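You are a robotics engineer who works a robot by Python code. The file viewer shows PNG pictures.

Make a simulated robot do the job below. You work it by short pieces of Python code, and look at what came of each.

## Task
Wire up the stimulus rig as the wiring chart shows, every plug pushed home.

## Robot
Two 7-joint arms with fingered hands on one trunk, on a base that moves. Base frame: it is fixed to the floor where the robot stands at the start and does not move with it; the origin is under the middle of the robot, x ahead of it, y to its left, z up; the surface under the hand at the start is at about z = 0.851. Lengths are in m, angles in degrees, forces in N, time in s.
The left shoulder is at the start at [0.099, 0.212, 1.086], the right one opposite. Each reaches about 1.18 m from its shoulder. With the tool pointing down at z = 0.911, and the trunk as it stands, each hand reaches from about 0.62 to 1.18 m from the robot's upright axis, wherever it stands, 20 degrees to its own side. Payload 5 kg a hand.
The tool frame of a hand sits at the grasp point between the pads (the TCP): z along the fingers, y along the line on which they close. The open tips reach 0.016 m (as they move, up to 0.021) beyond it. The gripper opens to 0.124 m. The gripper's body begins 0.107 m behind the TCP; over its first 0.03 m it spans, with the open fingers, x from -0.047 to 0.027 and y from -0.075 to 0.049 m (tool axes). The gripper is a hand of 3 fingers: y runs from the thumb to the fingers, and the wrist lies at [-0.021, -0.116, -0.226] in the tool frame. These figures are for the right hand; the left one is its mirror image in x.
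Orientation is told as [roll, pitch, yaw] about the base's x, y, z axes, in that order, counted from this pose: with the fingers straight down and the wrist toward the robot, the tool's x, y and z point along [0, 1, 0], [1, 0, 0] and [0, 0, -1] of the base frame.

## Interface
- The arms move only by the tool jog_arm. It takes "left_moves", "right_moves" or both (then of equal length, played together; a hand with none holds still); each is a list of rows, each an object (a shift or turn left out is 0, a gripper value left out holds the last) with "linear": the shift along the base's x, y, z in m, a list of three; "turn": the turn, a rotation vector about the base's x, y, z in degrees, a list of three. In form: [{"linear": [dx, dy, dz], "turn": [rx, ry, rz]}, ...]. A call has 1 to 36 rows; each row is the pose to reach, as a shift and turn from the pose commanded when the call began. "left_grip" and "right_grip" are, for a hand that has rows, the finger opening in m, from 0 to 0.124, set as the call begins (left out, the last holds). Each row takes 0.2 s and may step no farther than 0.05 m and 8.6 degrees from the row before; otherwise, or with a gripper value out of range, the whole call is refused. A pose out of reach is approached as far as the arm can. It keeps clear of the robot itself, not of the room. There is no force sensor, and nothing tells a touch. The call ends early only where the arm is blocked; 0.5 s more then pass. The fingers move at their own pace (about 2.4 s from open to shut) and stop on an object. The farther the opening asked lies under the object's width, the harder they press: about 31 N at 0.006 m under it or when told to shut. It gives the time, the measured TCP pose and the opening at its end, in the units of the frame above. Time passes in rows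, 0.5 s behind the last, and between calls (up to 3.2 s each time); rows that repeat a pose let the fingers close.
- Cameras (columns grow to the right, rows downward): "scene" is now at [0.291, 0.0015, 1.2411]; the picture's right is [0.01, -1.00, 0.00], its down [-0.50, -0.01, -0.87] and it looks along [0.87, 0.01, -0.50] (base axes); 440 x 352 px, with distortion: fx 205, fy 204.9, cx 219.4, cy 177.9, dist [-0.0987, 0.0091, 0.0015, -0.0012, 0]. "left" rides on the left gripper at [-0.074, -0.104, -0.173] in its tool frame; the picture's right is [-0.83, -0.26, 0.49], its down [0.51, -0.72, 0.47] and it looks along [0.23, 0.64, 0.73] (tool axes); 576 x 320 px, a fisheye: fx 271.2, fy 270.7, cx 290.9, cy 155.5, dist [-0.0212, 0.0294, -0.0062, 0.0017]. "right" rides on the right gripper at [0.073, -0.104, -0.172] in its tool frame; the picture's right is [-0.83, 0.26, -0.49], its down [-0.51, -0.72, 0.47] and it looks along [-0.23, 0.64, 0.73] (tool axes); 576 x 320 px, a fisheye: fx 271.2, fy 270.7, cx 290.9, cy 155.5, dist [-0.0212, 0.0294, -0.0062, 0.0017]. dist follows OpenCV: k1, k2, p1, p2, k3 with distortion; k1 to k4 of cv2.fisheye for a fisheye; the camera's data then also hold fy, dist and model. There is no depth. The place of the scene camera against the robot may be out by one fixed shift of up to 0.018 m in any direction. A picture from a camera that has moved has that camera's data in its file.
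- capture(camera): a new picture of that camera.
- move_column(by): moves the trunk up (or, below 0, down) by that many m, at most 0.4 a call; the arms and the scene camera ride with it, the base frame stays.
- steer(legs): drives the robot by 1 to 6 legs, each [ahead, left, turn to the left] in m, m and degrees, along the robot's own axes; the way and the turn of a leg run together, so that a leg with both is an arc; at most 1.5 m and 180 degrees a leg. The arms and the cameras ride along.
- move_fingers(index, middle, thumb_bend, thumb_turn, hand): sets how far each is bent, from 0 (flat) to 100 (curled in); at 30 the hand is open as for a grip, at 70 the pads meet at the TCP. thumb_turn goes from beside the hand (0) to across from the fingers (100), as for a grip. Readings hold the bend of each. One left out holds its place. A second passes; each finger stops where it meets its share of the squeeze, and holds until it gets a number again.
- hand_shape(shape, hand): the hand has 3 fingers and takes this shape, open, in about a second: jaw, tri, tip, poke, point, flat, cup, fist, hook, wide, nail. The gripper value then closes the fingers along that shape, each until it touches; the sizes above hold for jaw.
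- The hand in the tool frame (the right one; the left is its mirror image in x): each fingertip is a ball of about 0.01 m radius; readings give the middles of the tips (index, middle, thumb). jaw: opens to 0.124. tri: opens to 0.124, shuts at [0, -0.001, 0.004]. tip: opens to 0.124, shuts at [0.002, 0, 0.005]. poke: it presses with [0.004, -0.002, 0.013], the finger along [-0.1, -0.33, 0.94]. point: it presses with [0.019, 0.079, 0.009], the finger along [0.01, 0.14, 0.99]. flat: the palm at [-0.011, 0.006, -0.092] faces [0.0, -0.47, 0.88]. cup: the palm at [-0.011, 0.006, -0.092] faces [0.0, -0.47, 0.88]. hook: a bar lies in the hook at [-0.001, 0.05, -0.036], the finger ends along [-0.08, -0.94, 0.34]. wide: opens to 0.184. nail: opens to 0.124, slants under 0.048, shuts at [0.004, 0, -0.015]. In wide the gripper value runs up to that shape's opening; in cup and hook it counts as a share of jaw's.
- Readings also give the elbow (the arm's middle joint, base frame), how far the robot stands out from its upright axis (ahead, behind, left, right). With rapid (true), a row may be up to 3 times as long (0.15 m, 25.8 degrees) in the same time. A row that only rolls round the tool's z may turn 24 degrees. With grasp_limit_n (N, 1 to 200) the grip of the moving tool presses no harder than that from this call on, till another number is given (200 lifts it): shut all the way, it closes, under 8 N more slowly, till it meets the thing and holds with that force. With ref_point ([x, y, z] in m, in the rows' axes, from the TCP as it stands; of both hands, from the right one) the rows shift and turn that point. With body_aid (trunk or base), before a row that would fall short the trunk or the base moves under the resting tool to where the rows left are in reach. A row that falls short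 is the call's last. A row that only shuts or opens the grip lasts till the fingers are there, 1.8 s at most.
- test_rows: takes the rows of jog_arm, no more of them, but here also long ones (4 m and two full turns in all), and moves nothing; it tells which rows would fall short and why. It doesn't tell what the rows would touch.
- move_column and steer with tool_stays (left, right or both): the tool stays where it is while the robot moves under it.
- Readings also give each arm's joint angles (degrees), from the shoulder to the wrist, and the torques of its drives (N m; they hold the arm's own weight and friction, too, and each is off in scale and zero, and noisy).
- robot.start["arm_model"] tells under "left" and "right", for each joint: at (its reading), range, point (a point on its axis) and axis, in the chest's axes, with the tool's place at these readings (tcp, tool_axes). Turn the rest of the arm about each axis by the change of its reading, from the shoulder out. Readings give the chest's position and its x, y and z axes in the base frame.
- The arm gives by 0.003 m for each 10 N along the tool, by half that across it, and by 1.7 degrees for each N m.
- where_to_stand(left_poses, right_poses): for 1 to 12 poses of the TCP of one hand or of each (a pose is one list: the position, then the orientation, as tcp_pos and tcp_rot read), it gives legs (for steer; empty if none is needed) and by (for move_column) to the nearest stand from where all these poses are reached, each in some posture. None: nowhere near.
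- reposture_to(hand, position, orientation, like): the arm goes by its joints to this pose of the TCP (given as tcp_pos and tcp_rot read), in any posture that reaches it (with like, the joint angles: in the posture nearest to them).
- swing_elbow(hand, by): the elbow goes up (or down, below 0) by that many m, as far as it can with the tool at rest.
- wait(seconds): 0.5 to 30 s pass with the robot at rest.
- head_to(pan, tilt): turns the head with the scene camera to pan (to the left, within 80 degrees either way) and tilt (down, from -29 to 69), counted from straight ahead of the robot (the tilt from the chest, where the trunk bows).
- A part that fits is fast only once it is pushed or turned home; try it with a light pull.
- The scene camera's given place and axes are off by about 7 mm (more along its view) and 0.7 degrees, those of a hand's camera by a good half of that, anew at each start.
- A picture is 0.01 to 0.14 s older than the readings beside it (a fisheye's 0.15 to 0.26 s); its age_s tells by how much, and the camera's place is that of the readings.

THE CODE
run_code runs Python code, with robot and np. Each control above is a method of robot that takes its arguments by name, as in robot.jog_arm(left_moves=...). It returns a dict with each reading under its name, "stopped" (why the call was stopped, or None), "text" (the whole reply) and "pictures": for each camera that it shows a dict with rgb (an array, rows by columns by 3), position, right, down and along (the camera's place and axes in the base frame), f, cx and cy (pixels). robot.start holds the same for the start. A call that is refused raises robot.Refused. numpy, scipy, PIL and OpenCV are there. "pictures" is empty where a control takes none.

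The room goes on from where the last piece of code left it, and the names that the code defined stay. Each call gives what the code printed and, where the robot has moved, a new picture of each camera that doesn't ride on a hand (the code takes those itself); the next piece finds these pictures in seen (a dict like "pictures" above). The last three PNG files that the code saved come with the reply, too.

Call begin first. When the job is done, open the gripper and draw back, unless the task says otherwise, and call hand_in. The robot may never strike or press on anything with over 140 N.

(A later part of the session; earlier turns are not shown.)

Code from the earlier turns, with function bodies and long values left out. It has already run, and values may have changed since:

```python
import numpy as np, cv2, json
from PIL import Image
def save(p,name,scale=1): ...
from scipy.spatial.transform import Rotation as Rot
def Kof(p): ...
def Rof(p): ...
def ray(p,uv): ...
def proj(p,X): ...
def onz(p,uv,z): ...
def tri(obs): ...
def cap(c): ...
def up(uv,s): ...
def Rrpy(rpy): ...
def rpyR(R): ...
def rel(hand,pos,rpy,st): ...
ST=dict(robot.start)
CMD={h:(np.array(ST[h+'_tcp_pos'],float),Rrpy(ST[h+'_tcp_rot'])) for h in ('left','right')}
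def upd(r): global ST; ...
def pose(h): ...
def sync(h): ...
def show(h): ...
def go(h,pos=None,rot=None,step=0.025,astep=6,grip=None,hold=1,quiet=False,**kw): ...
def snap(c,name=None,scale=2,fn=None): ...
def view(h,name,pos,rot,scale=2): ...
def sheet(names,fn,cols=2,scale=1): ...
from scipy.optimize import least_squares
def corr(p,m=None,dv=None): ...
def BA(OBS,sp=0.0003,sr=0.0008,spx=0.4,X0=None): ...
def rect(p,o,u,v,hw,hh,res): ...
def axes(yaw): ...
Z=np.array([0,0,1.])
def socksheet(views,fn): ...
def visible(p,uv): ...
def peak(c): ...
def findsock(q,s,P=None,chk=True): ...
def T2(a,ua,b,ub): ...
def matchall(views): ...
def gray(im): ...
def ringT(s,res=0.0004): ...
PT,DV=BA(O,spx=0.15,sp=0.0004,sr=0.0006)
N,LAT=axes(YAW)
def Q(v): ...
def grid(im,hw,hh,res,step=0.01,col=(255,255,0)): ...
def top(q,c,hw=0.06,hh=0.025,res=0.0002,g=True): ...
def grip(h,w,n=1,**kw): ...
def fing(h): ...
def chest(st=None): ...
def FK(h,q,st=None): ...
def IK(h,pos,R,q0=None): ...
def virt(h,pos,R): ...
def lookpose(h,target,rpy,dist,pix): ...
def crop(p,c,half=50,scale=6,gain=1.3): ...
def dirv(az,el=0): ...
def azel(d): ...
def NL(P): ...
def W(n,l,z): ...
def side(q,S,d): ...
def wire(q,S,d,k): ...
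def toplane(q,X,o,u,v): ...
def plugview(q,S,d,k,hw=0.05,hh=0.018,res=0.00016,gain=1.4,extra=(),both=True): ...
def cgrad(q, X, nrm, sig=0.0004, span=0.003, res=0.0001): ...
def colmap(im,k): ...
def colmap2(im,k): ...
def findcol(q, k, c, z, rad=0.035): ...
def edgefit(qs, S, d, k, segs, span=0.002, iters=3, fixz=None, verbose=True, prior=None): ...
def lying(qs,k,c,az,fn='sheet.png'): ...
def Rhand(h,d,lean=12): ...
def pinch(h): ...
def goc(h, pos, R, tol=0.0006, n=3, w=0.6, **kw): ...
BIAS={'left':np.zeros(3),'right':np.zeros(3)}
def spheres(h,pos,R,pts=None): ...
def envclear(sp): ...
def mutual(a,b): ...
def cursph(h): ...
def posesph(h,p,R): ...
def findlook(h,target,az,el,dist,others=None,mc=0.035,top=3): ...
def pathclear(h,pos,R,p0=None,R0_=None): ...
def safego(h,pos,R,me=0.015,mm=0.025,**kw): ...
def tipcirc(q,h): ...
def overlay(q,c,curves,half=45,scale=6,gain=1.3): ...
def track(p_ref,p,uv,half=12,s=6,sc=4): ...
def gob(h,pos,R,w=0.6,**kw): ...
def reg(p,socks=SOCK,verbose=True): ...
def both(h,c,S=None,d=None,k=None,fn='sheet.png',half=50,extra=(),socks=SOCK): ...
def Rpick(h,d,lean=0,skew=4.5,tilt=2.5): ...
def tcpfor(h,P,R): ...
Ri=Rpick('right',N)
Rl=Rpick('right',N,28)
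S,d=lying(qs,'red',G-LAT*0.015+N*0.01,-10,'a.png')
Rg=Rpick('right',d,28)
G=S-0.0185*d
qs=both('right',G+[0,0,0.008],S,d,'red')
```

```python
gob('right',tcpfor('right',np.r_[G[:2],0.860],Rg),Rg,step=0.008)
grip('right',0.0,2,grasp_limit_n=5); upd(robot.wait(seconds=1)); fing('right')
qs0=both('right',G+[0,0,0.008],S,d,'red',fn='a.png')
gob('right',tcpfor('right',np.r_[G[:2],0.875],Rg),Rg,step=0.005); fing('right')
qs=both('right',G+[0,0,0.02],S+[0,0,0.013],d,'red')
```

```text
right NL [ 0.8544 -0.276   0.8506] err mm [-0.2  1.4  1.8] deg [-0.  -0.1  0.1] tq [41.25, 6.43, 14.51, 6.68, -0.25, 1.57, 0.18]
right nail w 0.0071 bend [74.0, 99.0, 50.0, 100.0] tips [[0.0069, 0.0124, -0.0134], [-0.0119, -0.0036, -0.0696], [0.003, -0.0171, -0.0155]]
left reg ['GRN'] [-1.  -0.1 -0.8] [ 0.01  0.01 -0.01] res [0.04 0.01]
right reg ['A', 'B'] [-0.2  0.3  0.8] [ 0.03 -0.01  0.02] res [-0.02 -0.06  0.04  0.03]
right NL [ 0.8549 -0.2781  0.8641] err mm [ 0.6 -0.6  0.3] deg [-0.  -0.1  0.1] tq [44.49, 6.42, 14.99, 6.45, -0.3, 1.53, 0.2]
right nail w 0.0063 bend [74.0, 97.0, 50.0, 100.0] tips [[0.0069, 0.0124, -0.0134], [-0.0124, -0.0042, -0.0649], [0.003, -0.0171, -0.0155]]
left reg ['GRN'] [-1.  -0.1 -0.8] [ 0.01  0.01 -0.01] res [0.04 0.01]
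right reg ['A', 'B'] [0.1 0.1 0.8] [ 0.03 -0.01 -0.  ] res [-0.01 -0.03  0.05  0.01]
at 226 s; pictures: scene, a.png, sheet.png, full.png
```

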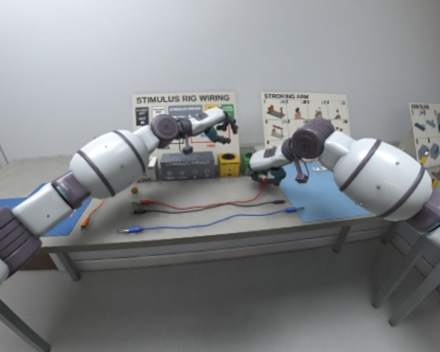

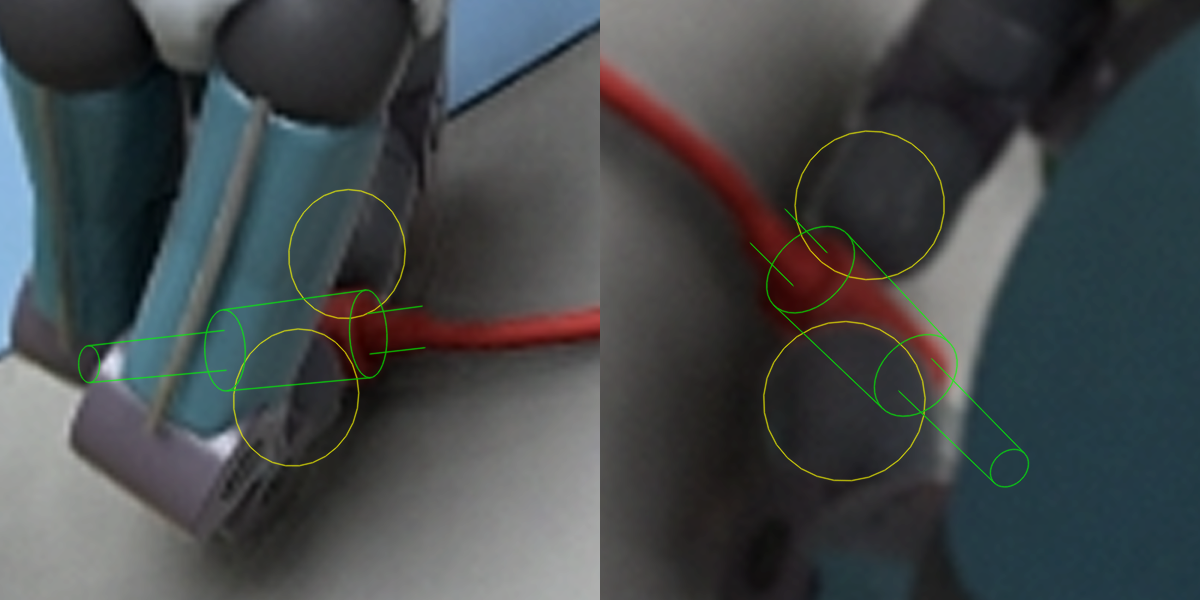

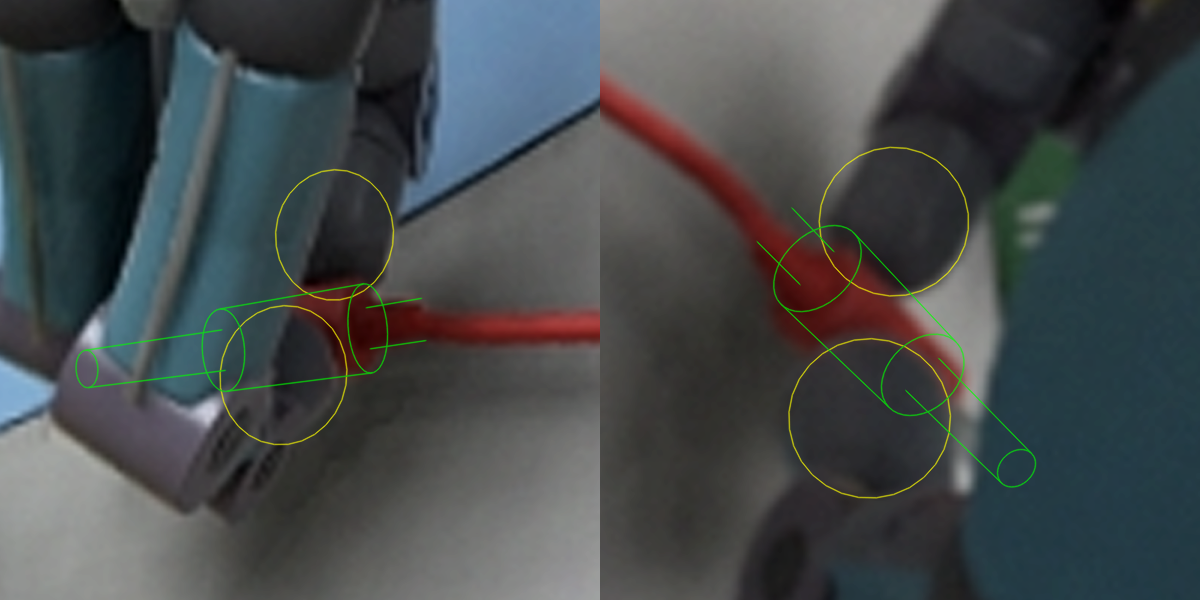

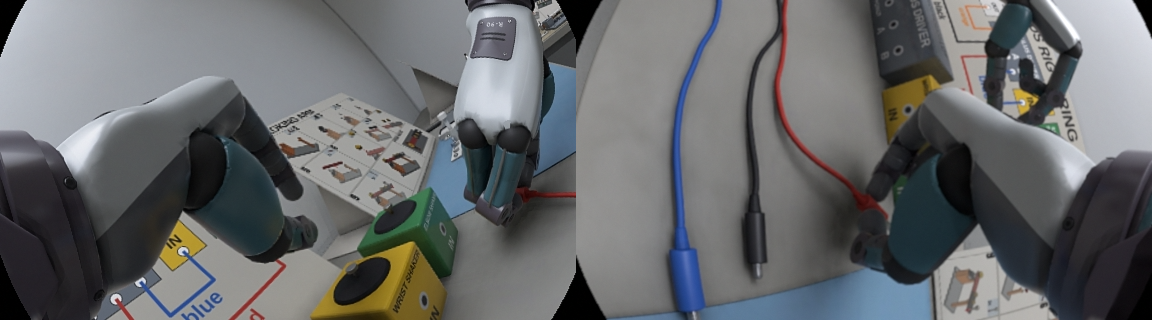

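```python
gob('right',tcpfor('right',np.r_[G[:2],0.868],Rg),Rg,step=0.005)
grip('right',0.0,2,grasp_limit_n=12); upd(robot.wait(seconds=1.5)); fing('right')
gob('right',tcpfor('right',np.r_[G[:2],0.886],Rg),Rg,step=0.005)
Ri=Rpick('right',N,28)
Pp=PT['GRN']-N*(0.048+0.02)+Z*0.004
gob('right',tcpfor('right',Pp,Ri),Ri,astep=5,w=1.0); fing('right')
go('left',CMD['left'][0]+N*0.02); upd(robot.wait(seconds=1))
Sg=Pp+N*0.0185-Z*0.004
qs=both('right',Sg+N*0.01,Sg,N,'red',half=60)
```

```text
right NL [ 0.854  -0.2781  0.8567] err mm [-0.3 -0.7 -0.1] deg [-0.  -0.1  0.2] tq [44.26, 4.46, 16.84, 8.14, -0.38, 1.44, 0.07]
right nail w 0.0062 bend [74.0, 100.0, 50.0, 100.0] tips [[0.0063, 0.0106, -0.0143], [-0.0115, -0.0032, -0.0688], [0.003, -0.0171, -0.0155]]
right NL [ 0.8558 -0.2774  0.8758] err mm [1.4 0.2 1. ] deg [-0.  -0.1  0.3] tq [42.97, 5.65, 14.34, 7.58, -0.26, 1.51, 0.14]
right NL [ 0.867  -0.2594  0.8735] err mm [0.4 0.3 0.2] deg [ 0.2 -0.1  0.1] tq [46.96, 4.56, 14.61, 8.2, 0.74, 1.28, -0.05]
right nail w 0.0061 bend [74.0, 100.0, 50.0, 100.0] tips [[0.006, 0.0119, -0.0139], [-0.0116, -0.0032, -0.0695], [0.003, -0.0171, -0.0155]]
left pos [1.0188, -0.0272, 0.9925] rot [9.9, -50.2, -59.9] w 0.0193 q [104.2, 27.3, -55.4, 73.0, 105.9, -24.1, -46.9] t 234.6
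   err mm [-1.3 -0.7  0.5] deg [-0.21 -0.04  0.02]
left reg ['YEL', 'GRN'] [-0.5  1.6 -0.2] [-0.05 -0.    0.01] res [ 0.08  0.12 -0.12 -0.12]
right reg ['TRIG'] [ 1.  -0.4 -0.3] [-0.02  0.   -0.06] res [-0.    0.07]
at 236 s; pictures: scene, sheet.png, full.png
```

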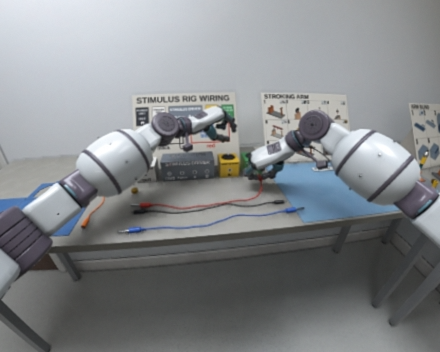

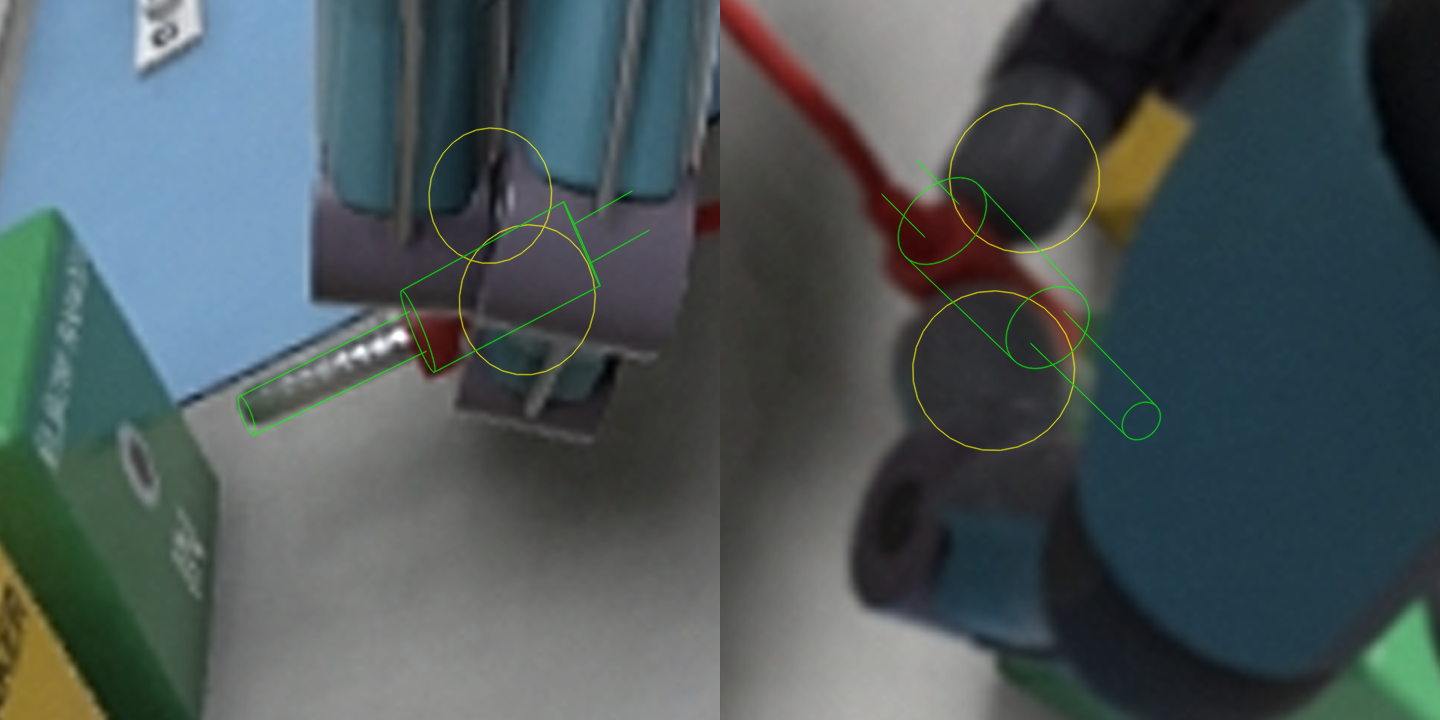

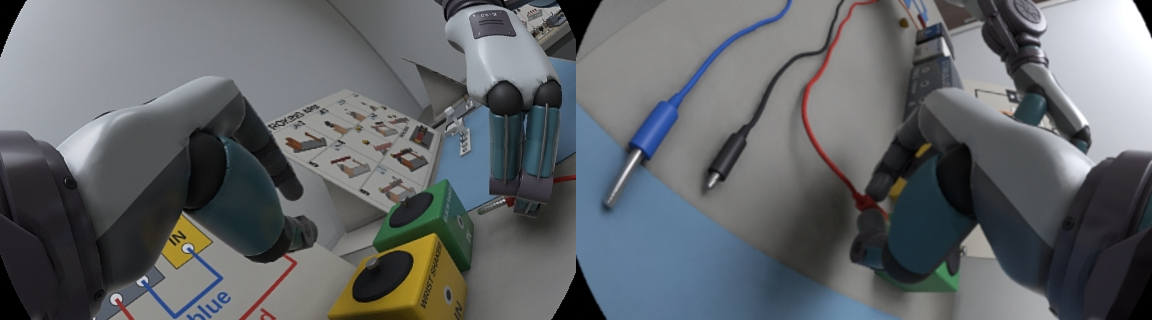

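```python
qA=qs[0]; qO=qs[1]
oth=[cursph('right'),cursph('right')+np.r_[N*0.05,0]]
LK={}
for az,el,ds in ((-62,-58,0.24),(-55,-62,0.27),(-68,-50,0.24),(-68,-16,0.26),(-68,-16,0.3)):
    print(az,el,ds); LK[az,el,ds]=findlook('left',PT['GRN']-N*0.025,az,el,ds,others=oth,mc=0.03)
```

```text
-62 -58 0.24
[10, -30, -50] [ 1.055  -0.0776  0.9983] pix [506. 245.] clear 0.047 0.081 [125.  21. -80.  64.  82. -30.  -6.]
[0, -30, -40] [ 1.0508 -0.0713  0.9856] pix [488. 265.] clear 0.037 0.073 [124.  22. -80.  65.  79. -30.   6.]
[10, -30, -60] [ 1.0402 -0.1089  0.9983] pix [482. 258.] clear 0.047 0.070 [121.  17. -73.  60.  96. -35. -28.]
-55 -62 0.27
[0, -20, -40] [ 1.0227 -0.0671  0.9907] pix [453. 247.] clear 0.042 0.060 [127.  21. -82.  66.  82. -41.   7.]
[0, -20, -50] [ 1.0115 -0.0953  0.9907] pix [431. 256.] clear 0.042 0.049 [126.  18. -78.  62.  93. -43. -11.]
[10, -20, -50] [ 1.0307 -0.0726  1.0045] pix [473. 229.] clear 0.056 0.073 [128.  20. -82.  64.  83. -41.  -5.]
-68 -50 0.24
[10, -40, -60] [ 1.0482 -0.0888  1.0099] pix [505. 256.] clear 0.059 0.081 [116.  20. -66.  62. 100. -29. -36.]
[10, -30, -50] [ 1.0569 -0.0468  0.9787] pix [508. 199.] clear 0.031 0.087 [122.  23. -79.  65.  83. -30. -10.]
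[10, -30, -60] [ 1.0421 -0.0782  0.9787] pix [480. 214.] clear 0.029 0.071 [119.  20. -71.  61.  97. -35. -31.]
-68 -16 0.26
no pose 0
-68 -16 0.3
no pose 6
at 236 s; pictures: none, as the robot has not moved
```

```python
pA=CMD['left']
safego('left',*LK[-62,-58,0.24][0]); upd(robot.wait(seconds=1.2))
qB=reg(snap('left',scale=0))
def multi(qs,S,d,k,fn='sheet.png',**kw): Image.fromarray(np.vstack([plugview(q,S,d,k,**kw) for q in qs])).save(fn)
qO=corr(snap('right',scale=0))
multi([qA,qB,qO],Sg,N,'red',hw=0.05,hh=0.016)
save(qB,'left.png',2)
```

```text
left pos [1.055, -0.0787, 0.9985] rot [9.8, -29.9, -50.0] w 0.0193 q [124.0, 20.4, -79.3, 63.9, 81.1, -30.6, -6.5] t 237.2
   err mm [ 0.  -1.1  0.2] deg [-0.03  0.2  -0.1 ]
left no sockets seen
at 238 s; pictures: scene, sheet.png, left.png
```

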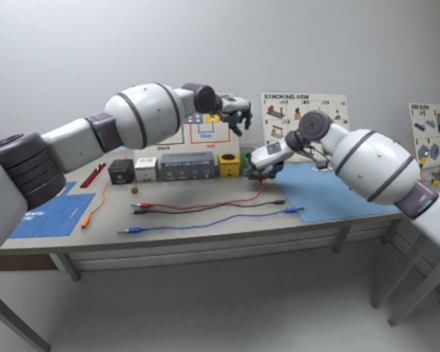

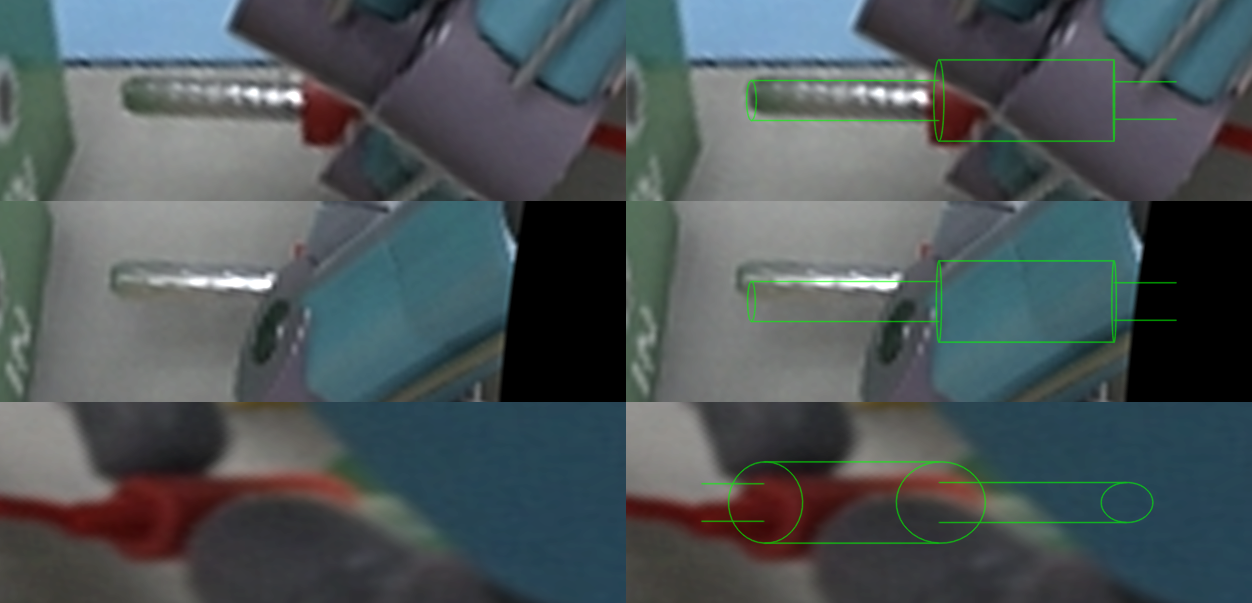

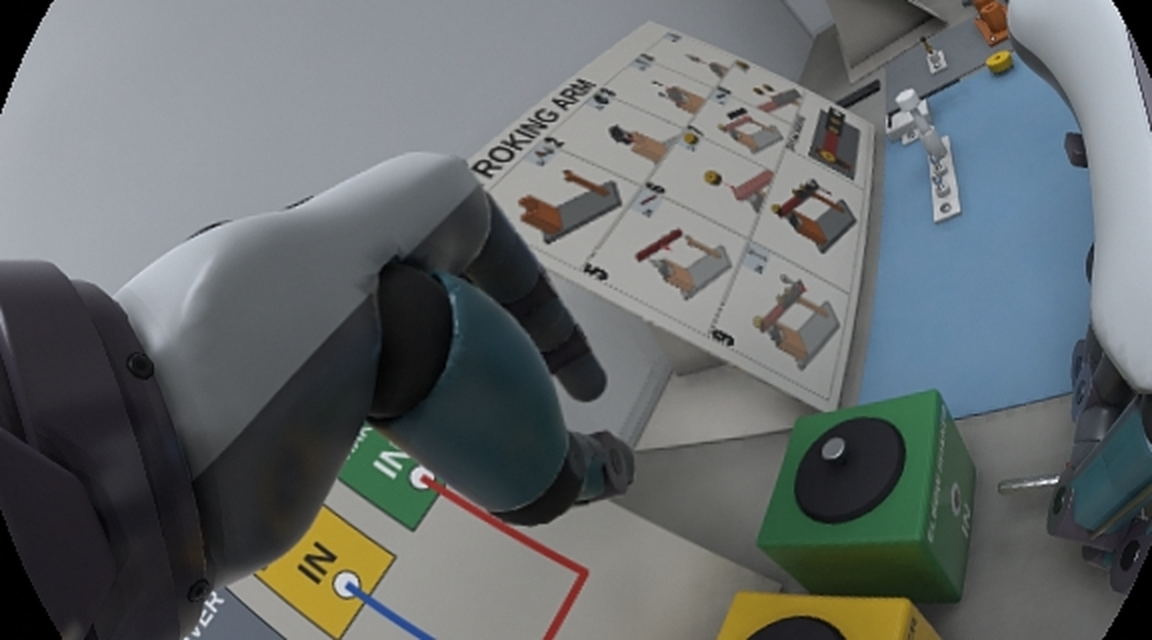

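```python
def upw(q,P):
    w=side(q,P,N)
    return w*np.sign(w@Z)
def axisview(q,P,s0=-0.075,s1=0.01,hh=0.012,res=0.0001,gain=1.5,lab=''):
    # plane through the socket axis; right = toward the robot, up = upw
    w=upw(q,P); c=P+N*(s0+s1)/2
    im,_=rect(q,c,-N,-w,(s1-s0)/2,hh,res); im=np.ascontiguousarray(np.clip(im*gain,0,255).astype(np.uint8)); o=im.copy()
    y0=int(round(hh/res)); x0=int(round(s1/res))
    cv2.line(o,(0,y0),(im.shape[1],y0),(0,255,255),1)
    for k in range(0,int(-s0/0.01)+1):
        x=x0+int(round(k*0.01/res)); cv2.line(o,(x,0),(x,im.shape[0]),(255,255,0),1)
    o=cv2.addWeighted(im,0.55,o,0.45,0); cv2.putText(o,'%s w LAT %.2f Z %.2f'%(lab,w@LAT,w@Z),(4,14),0,0.45,(255,255,0),1)
    return o
def sockoff(q,s):
    # ring centre by a template that is projected and blurred like the picture
    P=PT[s]; uv0=proj(q,P); sc=6; half=14
    u=np.arange(-half*sc,half*sc+1)/sc; U,V=np.meshgrid(u+uv0[0],u+uv0[1])
    D=ray(q,np.c_[U.ravel(),V.ravel()]); X=q['position']+D*(((P-q['position'])@N)/(D@N))[:,None]
    r=np.linalg.norm(X-P,axis=1).reshape(U.shape)
    img=cv2.remap(q['rgb'],U.astype(np.float32),V.astype(np.float32),cv2.INTER_CUBIC); g=gray(img)
    rh={'WHT':0.002,'TRIG':0.002,'PWR':0.0029,'POWER':0.0029}.get(s,0.0033); sig=sc*(0.55 if q['hand']=='left' else 0.9)
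    T1=cv2.GaussianBlur((r<0.0068).astype(np.float32),(0,0),sig);T2=cv2.GaussianBlur((r<rh).astype(np.float32),(0,0),sig)
    m=cv2.dilate((r<0.0075).astype(np.uint8),np.ones((13,13),np.uint8))>0; ys,xs=np.nonzero(m)
    A=np.c_[T1[m],T2[m],np.ones(m.sum()),xs/100,ys/100]; Pn=np.linalg.pinv(A)
    K=16; E=np.zeros((2*K+1,2*K+1),np.float32)
    for i in range(-K,K+1):
        for j in range(-K,K+1):
            y=g[(ys+i).clip(0,g.shape[0]-1),(xs+j).clip(0,g.shape[1]-1)]; c=Pn@y
            y0=y-np.linalg.lstsq(A[:,2:].T@A[:,2:],A[:,2:].T@y,rcond=None)[0]@A[:,2:].T
            E[i+K,j+K]=(1-((y-A@c)**2).sum()/(y0**2).sum())*(c[1]<0)
    dd,mx=peak(E)
    return (None if dd is None else uv0+dd/sc),mx
def regs(p,socks,verbose=True,thr=0.6):
    q=corr(p); obs=[]
    for s in socks:
        uv,mx=sockoff(q,s)
        if verbose: print('  ',s,'score %.2f'%mx,None if uv is None else np.round(uv-proj(q,PT[s]),2))
        if uv is not None and mx>thr: obs.append((s,uv))
    if not obs: return q
    P=np.array([PT[s] for s,_ in obs]);uv=np.array([u for _,u in obs])
    f=lambda x: np.r_[((proj(corr(p,None,x),P).reshape(-1,2)-uv)/0.12).ravel(),x[:3]/0.0007,x[3:]/0.0012]
    x=least_squares(f,np.zeros(6),x_scale=0.001).x
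    return corr(p,None,x)
def look(s,socks=None,h='left'):
    return regs(snap(h,scale=0),socks or [s])
qB=look('GRN')
Image.fromarray(np.vstack([axisview(q,PT['GRN'],s0=-0.095) for q in (qA,qB,qO)])).save('sheet.png')
```

```text
GRN score 0.74 [-1.88 -1.35]
at 238 s; pictures: sheet.png
```

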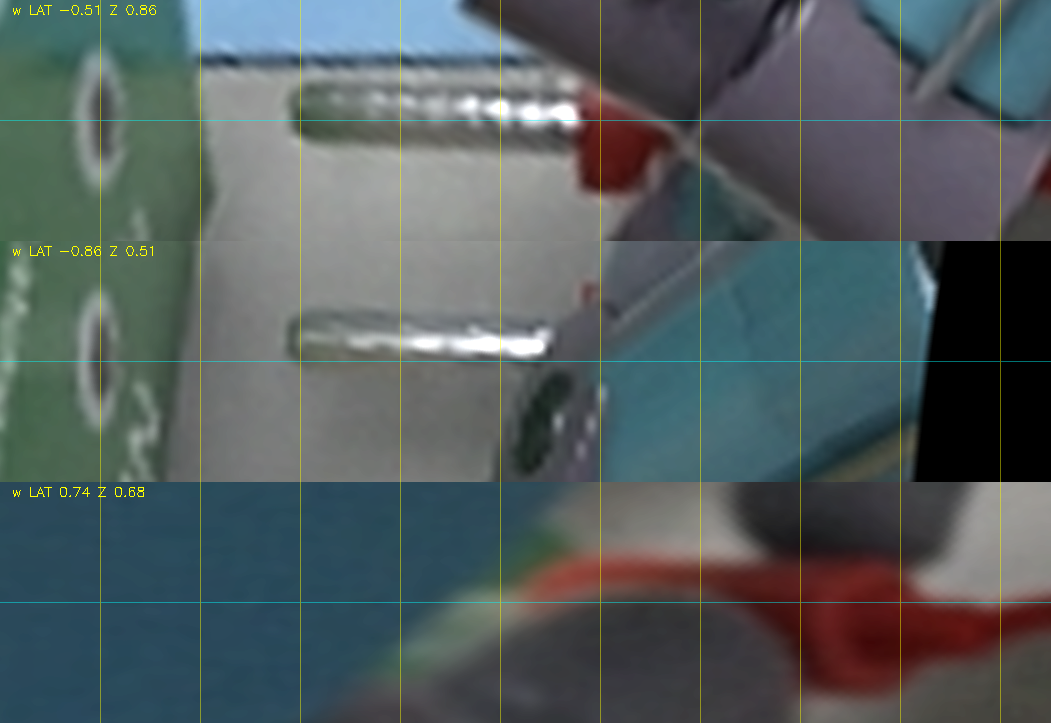

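```python
def nudge(h,dn=0,dl=0,dz=0,pitch=0,yaw=0,roll=0,about=None,step=0.004,w=0.6,astep=3):
    # mm along N, LAT, Z ; pitch>0 lifts the nose; turns about a base point
    p0,R0_=CMD[h]; dR=Rot.from_rotvec(np.radians(-pitch*LAT+yaw*Z+roll*N)).as_matrix()
    c=p0 if about is None else about
    r=go(h,c+dR@(p0-c)+W(dn,dl,dz)/1000,dR@R0_,step=step,astep=astep,quiet=True); upd(robot.wait(seconds=w))
    pm,Rm=pose(h); print(h,'NL',NL(pm),'err NL mm',np.round(NL(pm-CMD[h][0]+BIAS[h])*1000,1),'tq',ST[h+'_joint torques'],'w',ST[h+'_grip_width'])
nudge('right',15,2.5,1.0,pitch=-1.5,about=PT['GRN']-N*0.019)
qB=look('GRN'); qO=corr(snap('right',scale=0)); pB=CMD['left']
go('left',*pA,quiet=True); upd(robot.wait(seconds=1.2)); qA=look('GRN')
Image.fromarray(np.vstack([axisview(q,PT['GRN'],s0=-0.08) for q in (qA,qB,qO)])).save('sheet.png')
```

```text
right NL [ 0.8831 -0.2568  0.875 ] err NL mm [ 1.6  0.4 -0.3] tq [47.58, 5.3, 14.55, 7.07, 0.88, 1.17, 0.18] w 0.0061
   GRN score 0.72 [-1.97 -1.63]
   GRN score 0.75 [0.78 0.19]
at 243 s; pictures: scene, sheet.png
```

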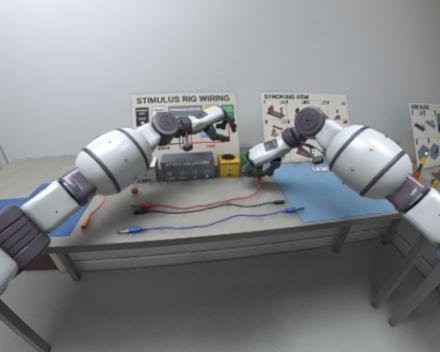

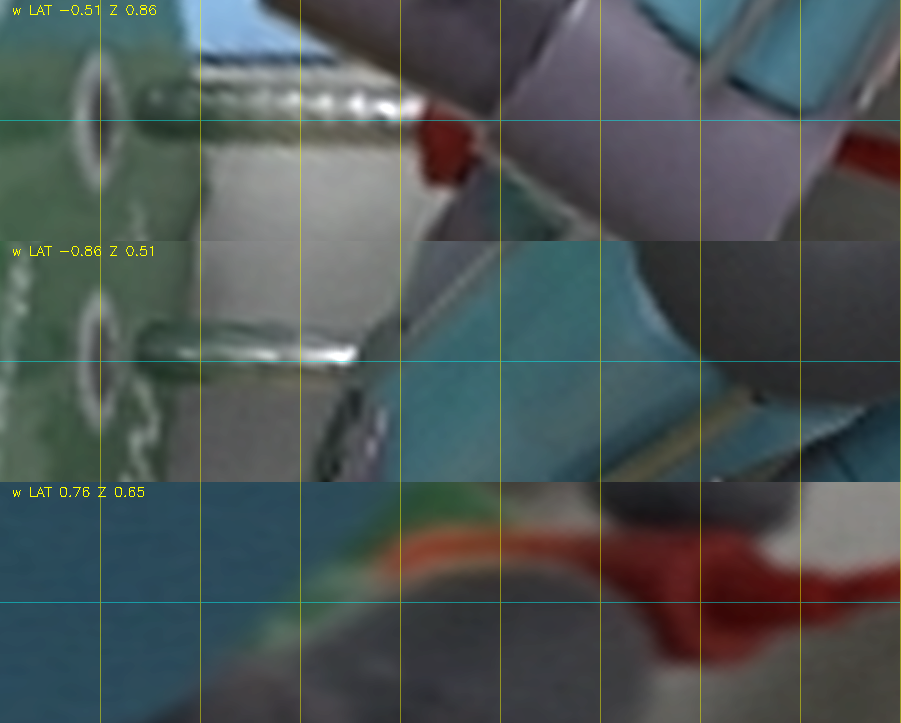

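```python
def frozen(q0,h):
    # new picture of a resting camera, in the pose found before
    q=dict(q0); q['rgb']=cap(h)['rgb']; return q
ims=[]
for dn,dl,dz in ((8,0.4,-0.4),(8,0,0),(8,0,0)):
    nudge('right',dn,dl,dz,step=0.002)
    q=frozen(qA,'left'); uv,mx=sockoff(q,'GRN'); print('  ring',mx,None if uv is None else uv-proj(q,PT['GRN']))
    ims.append(axisview(q,PT['GRN'],s0=-0.07,s1=0.02,hh=0.015))
    if abs(NL(pose('right')[0]-CMD['right'][0])[0])>0.003: break
Image.fromarray(np.vstack(ims)).save('sheet.png')
```

```text
right NL [ 0.8899 -0.2574  0.8753] err NL mm [ 0.4 -0.6  0.4] tq [49.09, 4.61, 14.92, 8.91, 0.59, 1.44, -0.02] w 0.0062
  ring 0.5768664479255676 [0.3862 0.2631]
right NL [ 0.8948 -0.2568  0.8755] err NL mm [-2.7  0.   0.6] tq [48.84, 3.59, 15.56, 7.83, 0.27, 1.4, 0.01] w 0.0062
  ring 0.2562211751937866 [1.2739 1.7285]
at 246 s; pictures: scene, sheet.png
```

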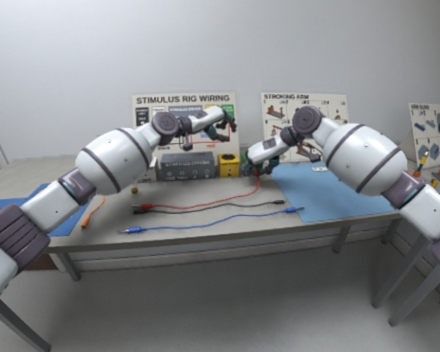

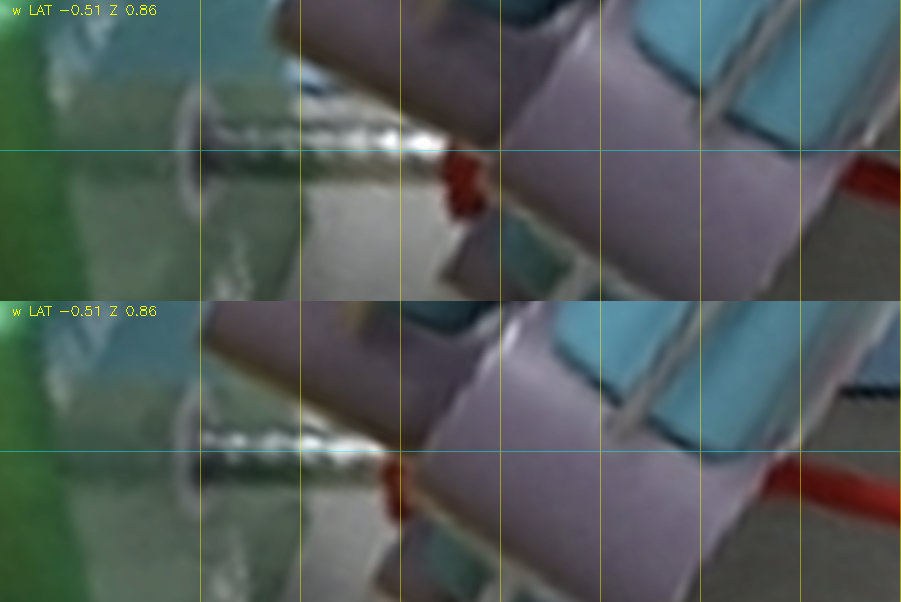

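```python
def shift(q0,q,P,half=14):
    try: return np.round(track(q0,q,proj(q0,P),half,6,3),2)
    except Exception as e: return None
ims=[]
for dn in (5,5):
    nudge('right',dn,step=0.002)
    q=frozen(qA,'left'); print('  box',shift(qA,q,PT['GRN']+N*0.03+Z*0.037),'ref',shift(qA,q,PT['YEL']+N*0.03+Z*0.037))
    ims.append(axisview(q,PT['GRN'],s0=-0.07,s1=0.02,hh=0.015))
    if abs(NL(pose('right')[0]-CMD['right'][0])[0])>0.006: break
Image.fromarray(np.vstack(ims)).save('sheet.png'); print(NL(qA['position']))
```

```text
right NL [ 0.901  -0.2566  0.8755] err NL mm [-1.4  0.2  0.6] tq [48.17, 3.81, 13.56, 7.83, 0.09, 1.89, -0.19] w 0.0063
  box [-0.19  0.67] ref [-0.17  0.81]
right NL [ 0.9058 -0.2568  0.8744] err NL mm [-1.7  0.1 -0.5] tq [49.63, 3.33, 14.64, 8.37, -0.26, 2.27, -0.23] w 0.0065
  box [-0.14  0.56] ref [-0.1   0.59]
[ 0.8437 -0.0395  1.012 ]
at 250 s; pictures: scene, sheet.png
```

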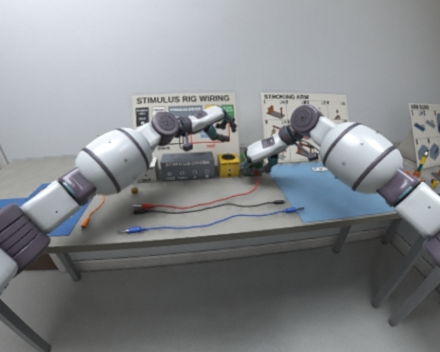

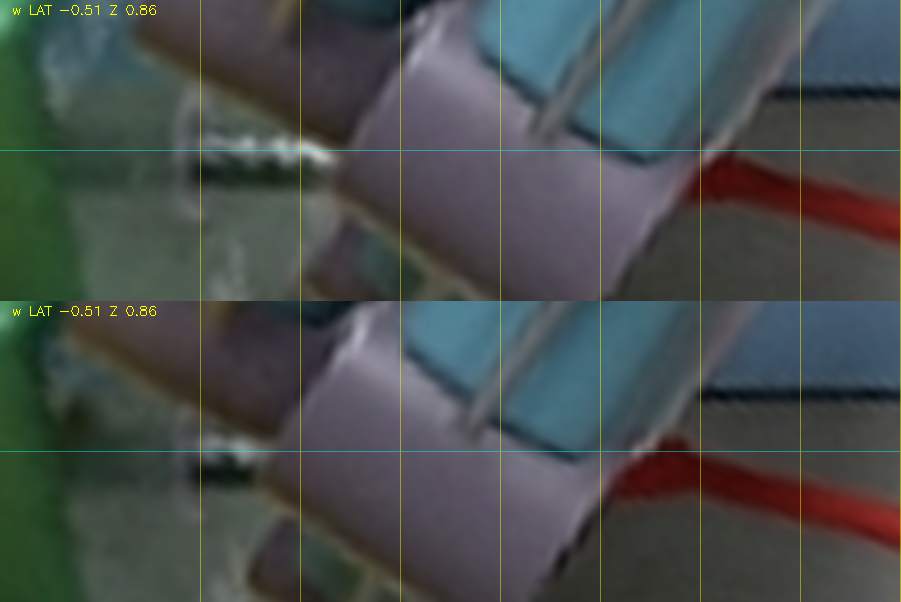

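```python
ims=[];own=[]
for dn in (5,3,3,2):
    nudge('right',dn,step=0.002)
    q=frozen(qA,'left'); print('  box',shift(qA,q,PT['GRN']+N*0.03+Z*0.037),'ref',shift(qA,q,PT['YEL']+N*0.03+Z*0.037))
    ims.append(np.hstack([axisview(q,PT['GRN'],s0=-0.06,s1=0.025,hh=0.012,res=0.00012),axisview(corr(snap('right',scale=0)),PT['GRN'],s0=-0.05,s1=0.01,hh=0.012,res=0.00012)]))
    if abs(NL(pose('right')[0]-CMD['right'][0])[0])>0.006: break
Image.fromarray(np.vstack(ims)).save('sheet.png')
```

```text
right NL [ 0.9104 -0.2557  0.8764] err NL mm [-2.1  1.1  1.5] tq [50.64, 3.03, 15.07, 6.29, -0.33, 2.86, -0.5] w 0.007
  box [-0.11  1.02] ref [-0.41  1.25]
right NL [ 0.9141 -0.2562  0.8773] err NL mm [-1.4  0.6  2.4] tq [50.33, 0.3, 14.1, 6.78, 0.11, 2.33, -0.27] w 0.0064
  box [-0.18  1.07] ref [-0.45  1.22]
right NL [ 0.9153 -0.257   0.8776] err NL mm [-3.2 -0.2  2.7] tq [49.9, 1.64, 14.24, 6.81, -0.18, 2.92, -0.43] w 0.0064
  box [-0.17  1.39] ref [-0.45  1.56]
right NL [ 0.9164 -0.2567  0.8778] err NL mm [-4.1  0.1  2.9] tq [50.3, 0.98, 14.75, 4.9, -0.94, 3.86, -0.3] w 0.0067
  box [-0.28  2.03] ref [-0.56  2.42]
at 255 s; pictures: scene, sheet.png
```

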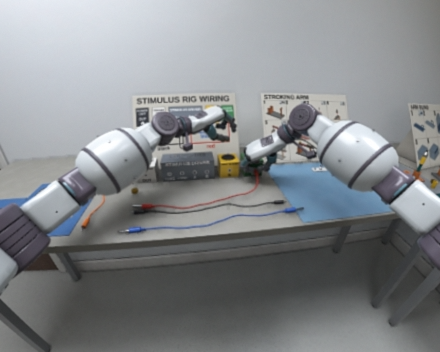

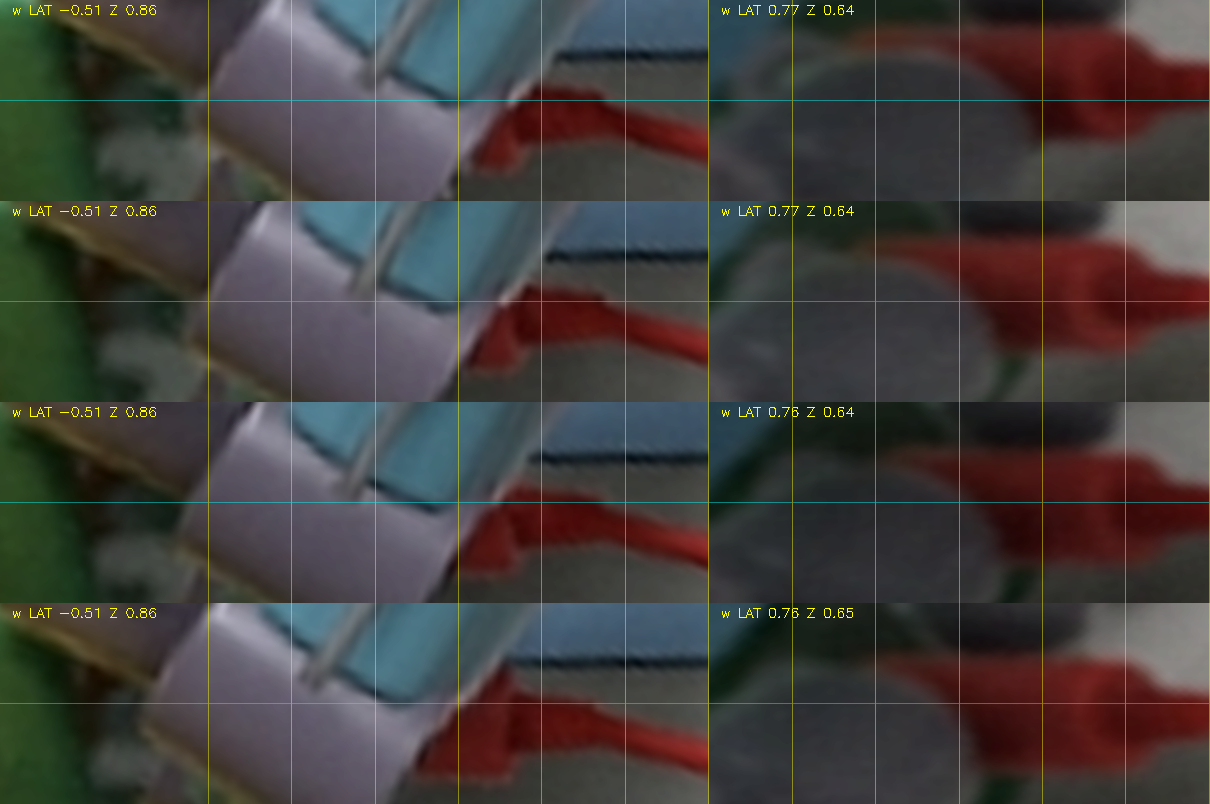

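```python
nudge('right',-3.5,0,1,step=0.002)
grip('right',0.022,4); upd(robot.wait(seconds=1.5)); fing('right')
nudge('right',-6,0,4,step=0.002)
nudge('right',-12,0,35,step=0.006)
qA=look('GRN',['YEL']); qO=corr(snap('right',scale=0))
go('left',*pB,quiet=True); upd(robot.wait(seconds=1.2)); qB=corr(snap('left',scale=0))
Image.fromarray(np.vstack([axisview(q,PT['GRN'],s0=-0.08,hh=0.015) for q in (qA,qB,qO)])).save('sheet.png')
```

```text
right NL [ 0.9161 -0.2569  0.8781] err NL mm [-0.9 -0.1  2.2] tq [51.08, 2.25, 13.22, 7.79, -0.04, 1.95, 0.17] w 0.0058
right nail w 0.023 bend [72.0, 93.0, 50.0, 100.0] tips [[0.0051, 0.0206, -0.0148], [-0.0129, -0.0027, -0.058], [0.0032, -0.0229, -0.0174]]
right NL [ 0.9108 -0.256   0.8787] err NL mm [-0.2  0.8 -1.2] tq [50.17, 3.28, 13.23, 7.64, 0.85, 1.33, 0.06] w 0.023
right NL [ 0.8995 -0.256   0.9158] err NL mm [0.5 0.8 0.9] tq [48.23, 1.94, 12.89, 8.26, 0.56, 1.26, 0.23] w 0.023
   YEL score 0.85 [-2.43  0.22]
at 267 s; pictures: scene, sheet.png
```

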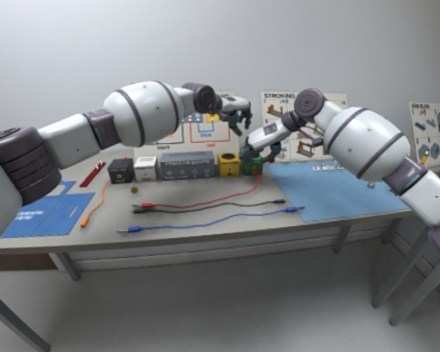

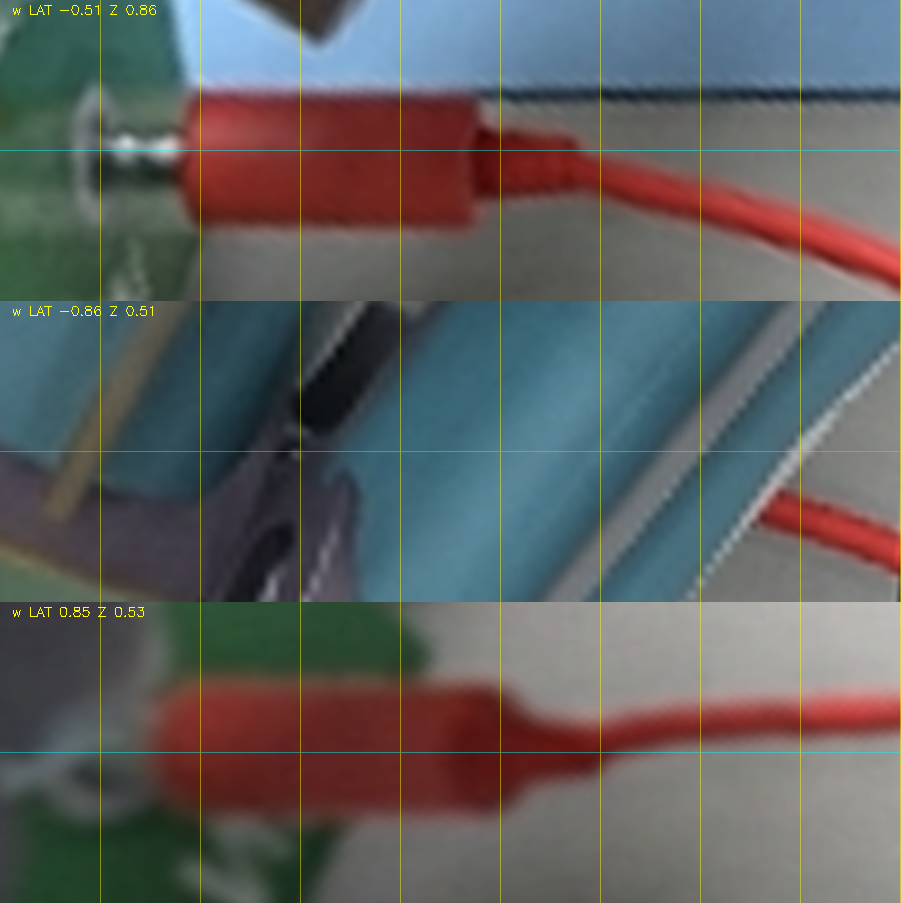

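```python
ppn={'right':np.array([0.0043,-0.0027,-0.0150]),'left':np.array([-0.0043,-0.0027,-0.0150])}
go('left',*pA,quiet=True)
Ri=Rpick('right',N,32)
Pp=PT['GRN']-N*(0.009+0.0215)+Z*0.0015
gob('right',tcpfor('right',Pp+Z*0.025,Ri),Ri)
gob('right',tcpfor('right',Pp,Ri),Ri,step=0.005)
def force(h,t0):
    # push of the hand on the world, from the wrist drives (N, LAT) 
    p,R,pts,ax=FK(h,ST[h+'_joint angles']); P=p+R@ppn[h]; J=np.cross(ax,P-pts)
    dt=np.array(ST[h+'_joint torques'])-t0; w=np.array([1/1.5,1/1.3,1/1.0,1/0.8,1/0.17,1/0.17,1/0.12])
    return np.round(NL(np.linalg.lstsq(J*w[:,None],dt*w,rcond=None)[0]),1)
def tq0(h,n=3):
    a=[]
    for i in range(n): upd(robot.wait(seconds=0.5)); a.append(ST[h+'_joint torques'])
    return np.mean(a,0)
T0=tq0('right')
qA=look('GRN',['YEL'])
grip('right',0.0,3,grasp_limit_n=30); upd(robot.wait(seconds=1)); fing('right'); print(force('right',T0))
def pushview(h,q,s):
    return np.hstack([axisview(q,PT[s],s0=-0.06,s1=0.025,hh=0.012,res=0.00012),axisview(corr(snap(h,scale=0)),PT[s],s0=-0.05,s1=0.01,hh=0.012,res=0.00012)])
ims=[pushview('right',frozen(qA,'left'),'GRN')]
for dn in (3,3,3):
    nudge('right',dn,step=0.0015); F=force('right',T0)
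    q=frozen(qA,'left'); print('  F',F,'box',shift(qA,q,PT['GRN']+N*0.03+Z*0.037),'ref',shift(qA,q,PT['YEL']+N*0.03+Z*0.037))
    ims.append(pushview('right',q,'GRN'))
    if F[0]>28: break
Image.fromarray(np.vstack(ims)).save('sheet.png')
```

```text
right NL [ 0.904  -0.2584  0.899 ] err mm [-1.2 -1.   2.4] deg [-0.1  0.1 -0. ] tq [48.36, 3.99, 14.89, 7.39, 0.72, 1.46, 0.2]
right NL [ 0.9054 -0.258   0.8716] err mm [ 0.1 -0.4 -0. ] deg [-0.   0.1  0.2] tq [48.28, 4.22, 15.02, 8.12, 0.66, 1.35, 0.03]
   YEL score 0.85 [-0.59 -2.15]
right nail w 0.0064 bend [75.0, 100.0, 50.0, 100.0] tips [[0.0062, 0.011, -0.014], [-0.0131, -0.0029, -0.0715], [0.0033, -0.0159, -0.0179]]
[ 1.5  1.  -0.4]
right NL [ 0.9062 -0.2573  0.8715] err NL mm [-2.2  0.3 -0.1] tq [50.58, 3.97, 13.83, 8.41, -0.14, 2.55, -0.39] w 0.0072
  F [ 7.2  0.5 -0.7] box [-0.02  0.69] ref [-0.22  1.07]
right NL [ 0.909  -0.258   0.8708] err NL mm [-2.3 -0.4 -0.8] tq [51.79, 3.26, 15.36, 6.26, -0.83, 3.43, -0.44] w 0.0078
  F [12.  -0.2 -0.5] box [-0.02  1.06] ref [-0.02  1.03]
right NL [ 0.9114 -0.257   0.8709] err NL mm [-3.   0.6 -0.7] tq [50.17, 1.01, 16.51, 7.19, -0.3, 2.98, -0.48] w 0.0077
  F [ 9.5  1.  -0.3] box [-0.17  1.06] ref [-0.11  0.93]
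at 280 s; pictures: scene, sheet.png
```

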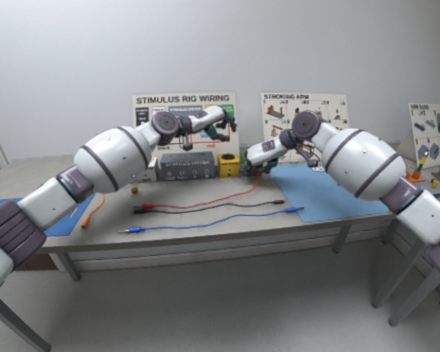

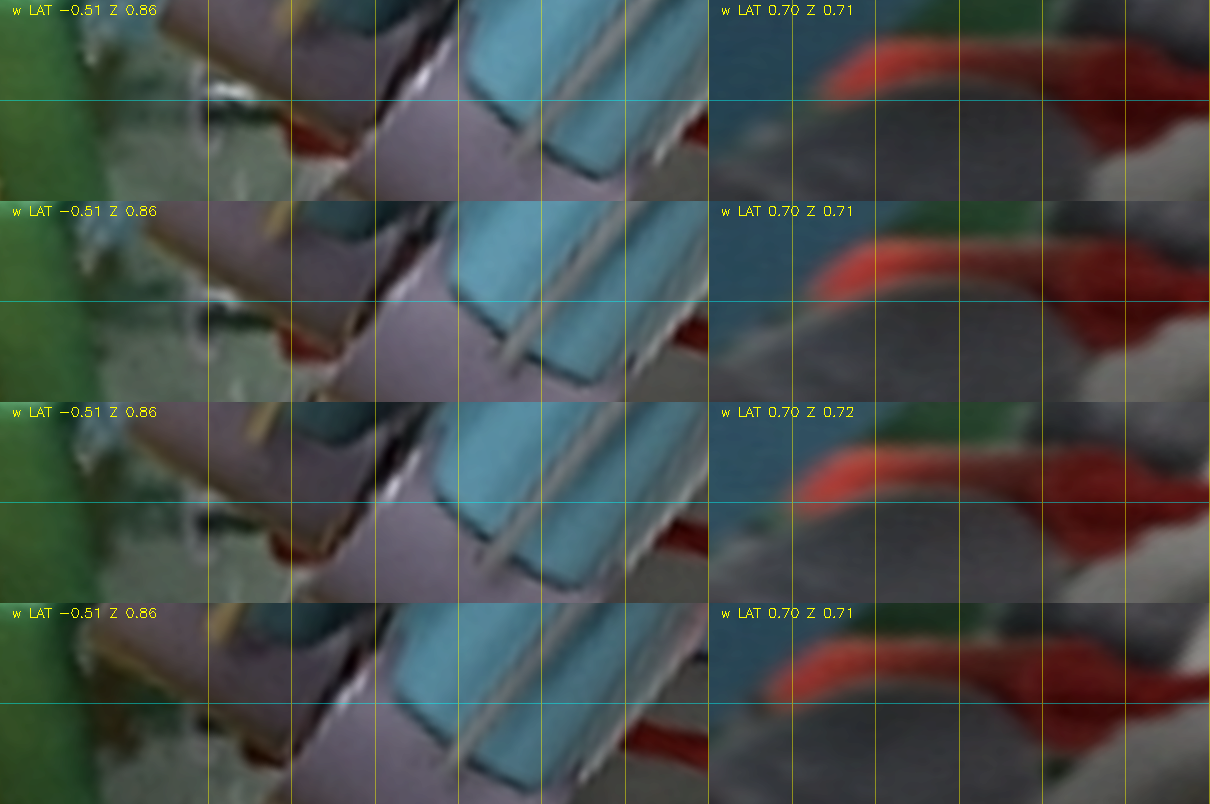

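```python
ims=[]
for dn in (3,2,2,2):
    nudge('right',dn,step=0.0015); F=force('right',T0)
    q=frozen(qA,'left'); print('  F',F,'box',shift(qA,q,PT['GRN']+N*0.03+Z*0.037),'ref',shift(qA,q,PT['YEL']+N*0.03+Z*0.037))
    ims.append(pushview('right',q,'GRN'))
    if F[0]>22: break
Image.fromarray(np.vstack(ims)).save('sheet.png')
```

```text
right NL [ 0.915  -0.2577  0.8715] err NL mm [-2.4 -0.1 -0.1] tq [52.83, 2.15, 16.13, 7.13, -0.05, 3.36, -0.53] w 0.0076
  F [9.9 1.2 1.5] box [-0.15  0.94] ref [-0.06  0.99]
right NL [ 0.9143 -0.2567  0.8713] err NL mm [-5.1  0.9 -0.3] tq [53.43, 1.85, 15.65, 8.06, -0.35, 3.38, -0.37] w 0.0076
  F [10.3  1.   1.2] box [-0.2   1.01] ref [-0.15  0.88]
right NL [ 0.9183 -0.2585  0.8714] err NL mm [-3.1 -0.9 -0.2] tq [52.78, 4.62, 17.18, 6.56, -0.51, 3.36, -0.45] w 0.0076
  F [ 9.8 -1.4  2.4] box [-0.14  0.92] ref [-0.06  0.95]
right NL [ 0.9188 -0.2584  0.8711] err NL mm [-4.6 -0.8 -0.5] tq [53.73, 0.67, 17.4, 6.38, -1.21, 4.53, -0.63] w 0.0082
  F [16.9  0.7  0.8] box [-0.16  1.61] ref [-0.46  1.89]
at 285 s; pictures: scene, sheet.png
```

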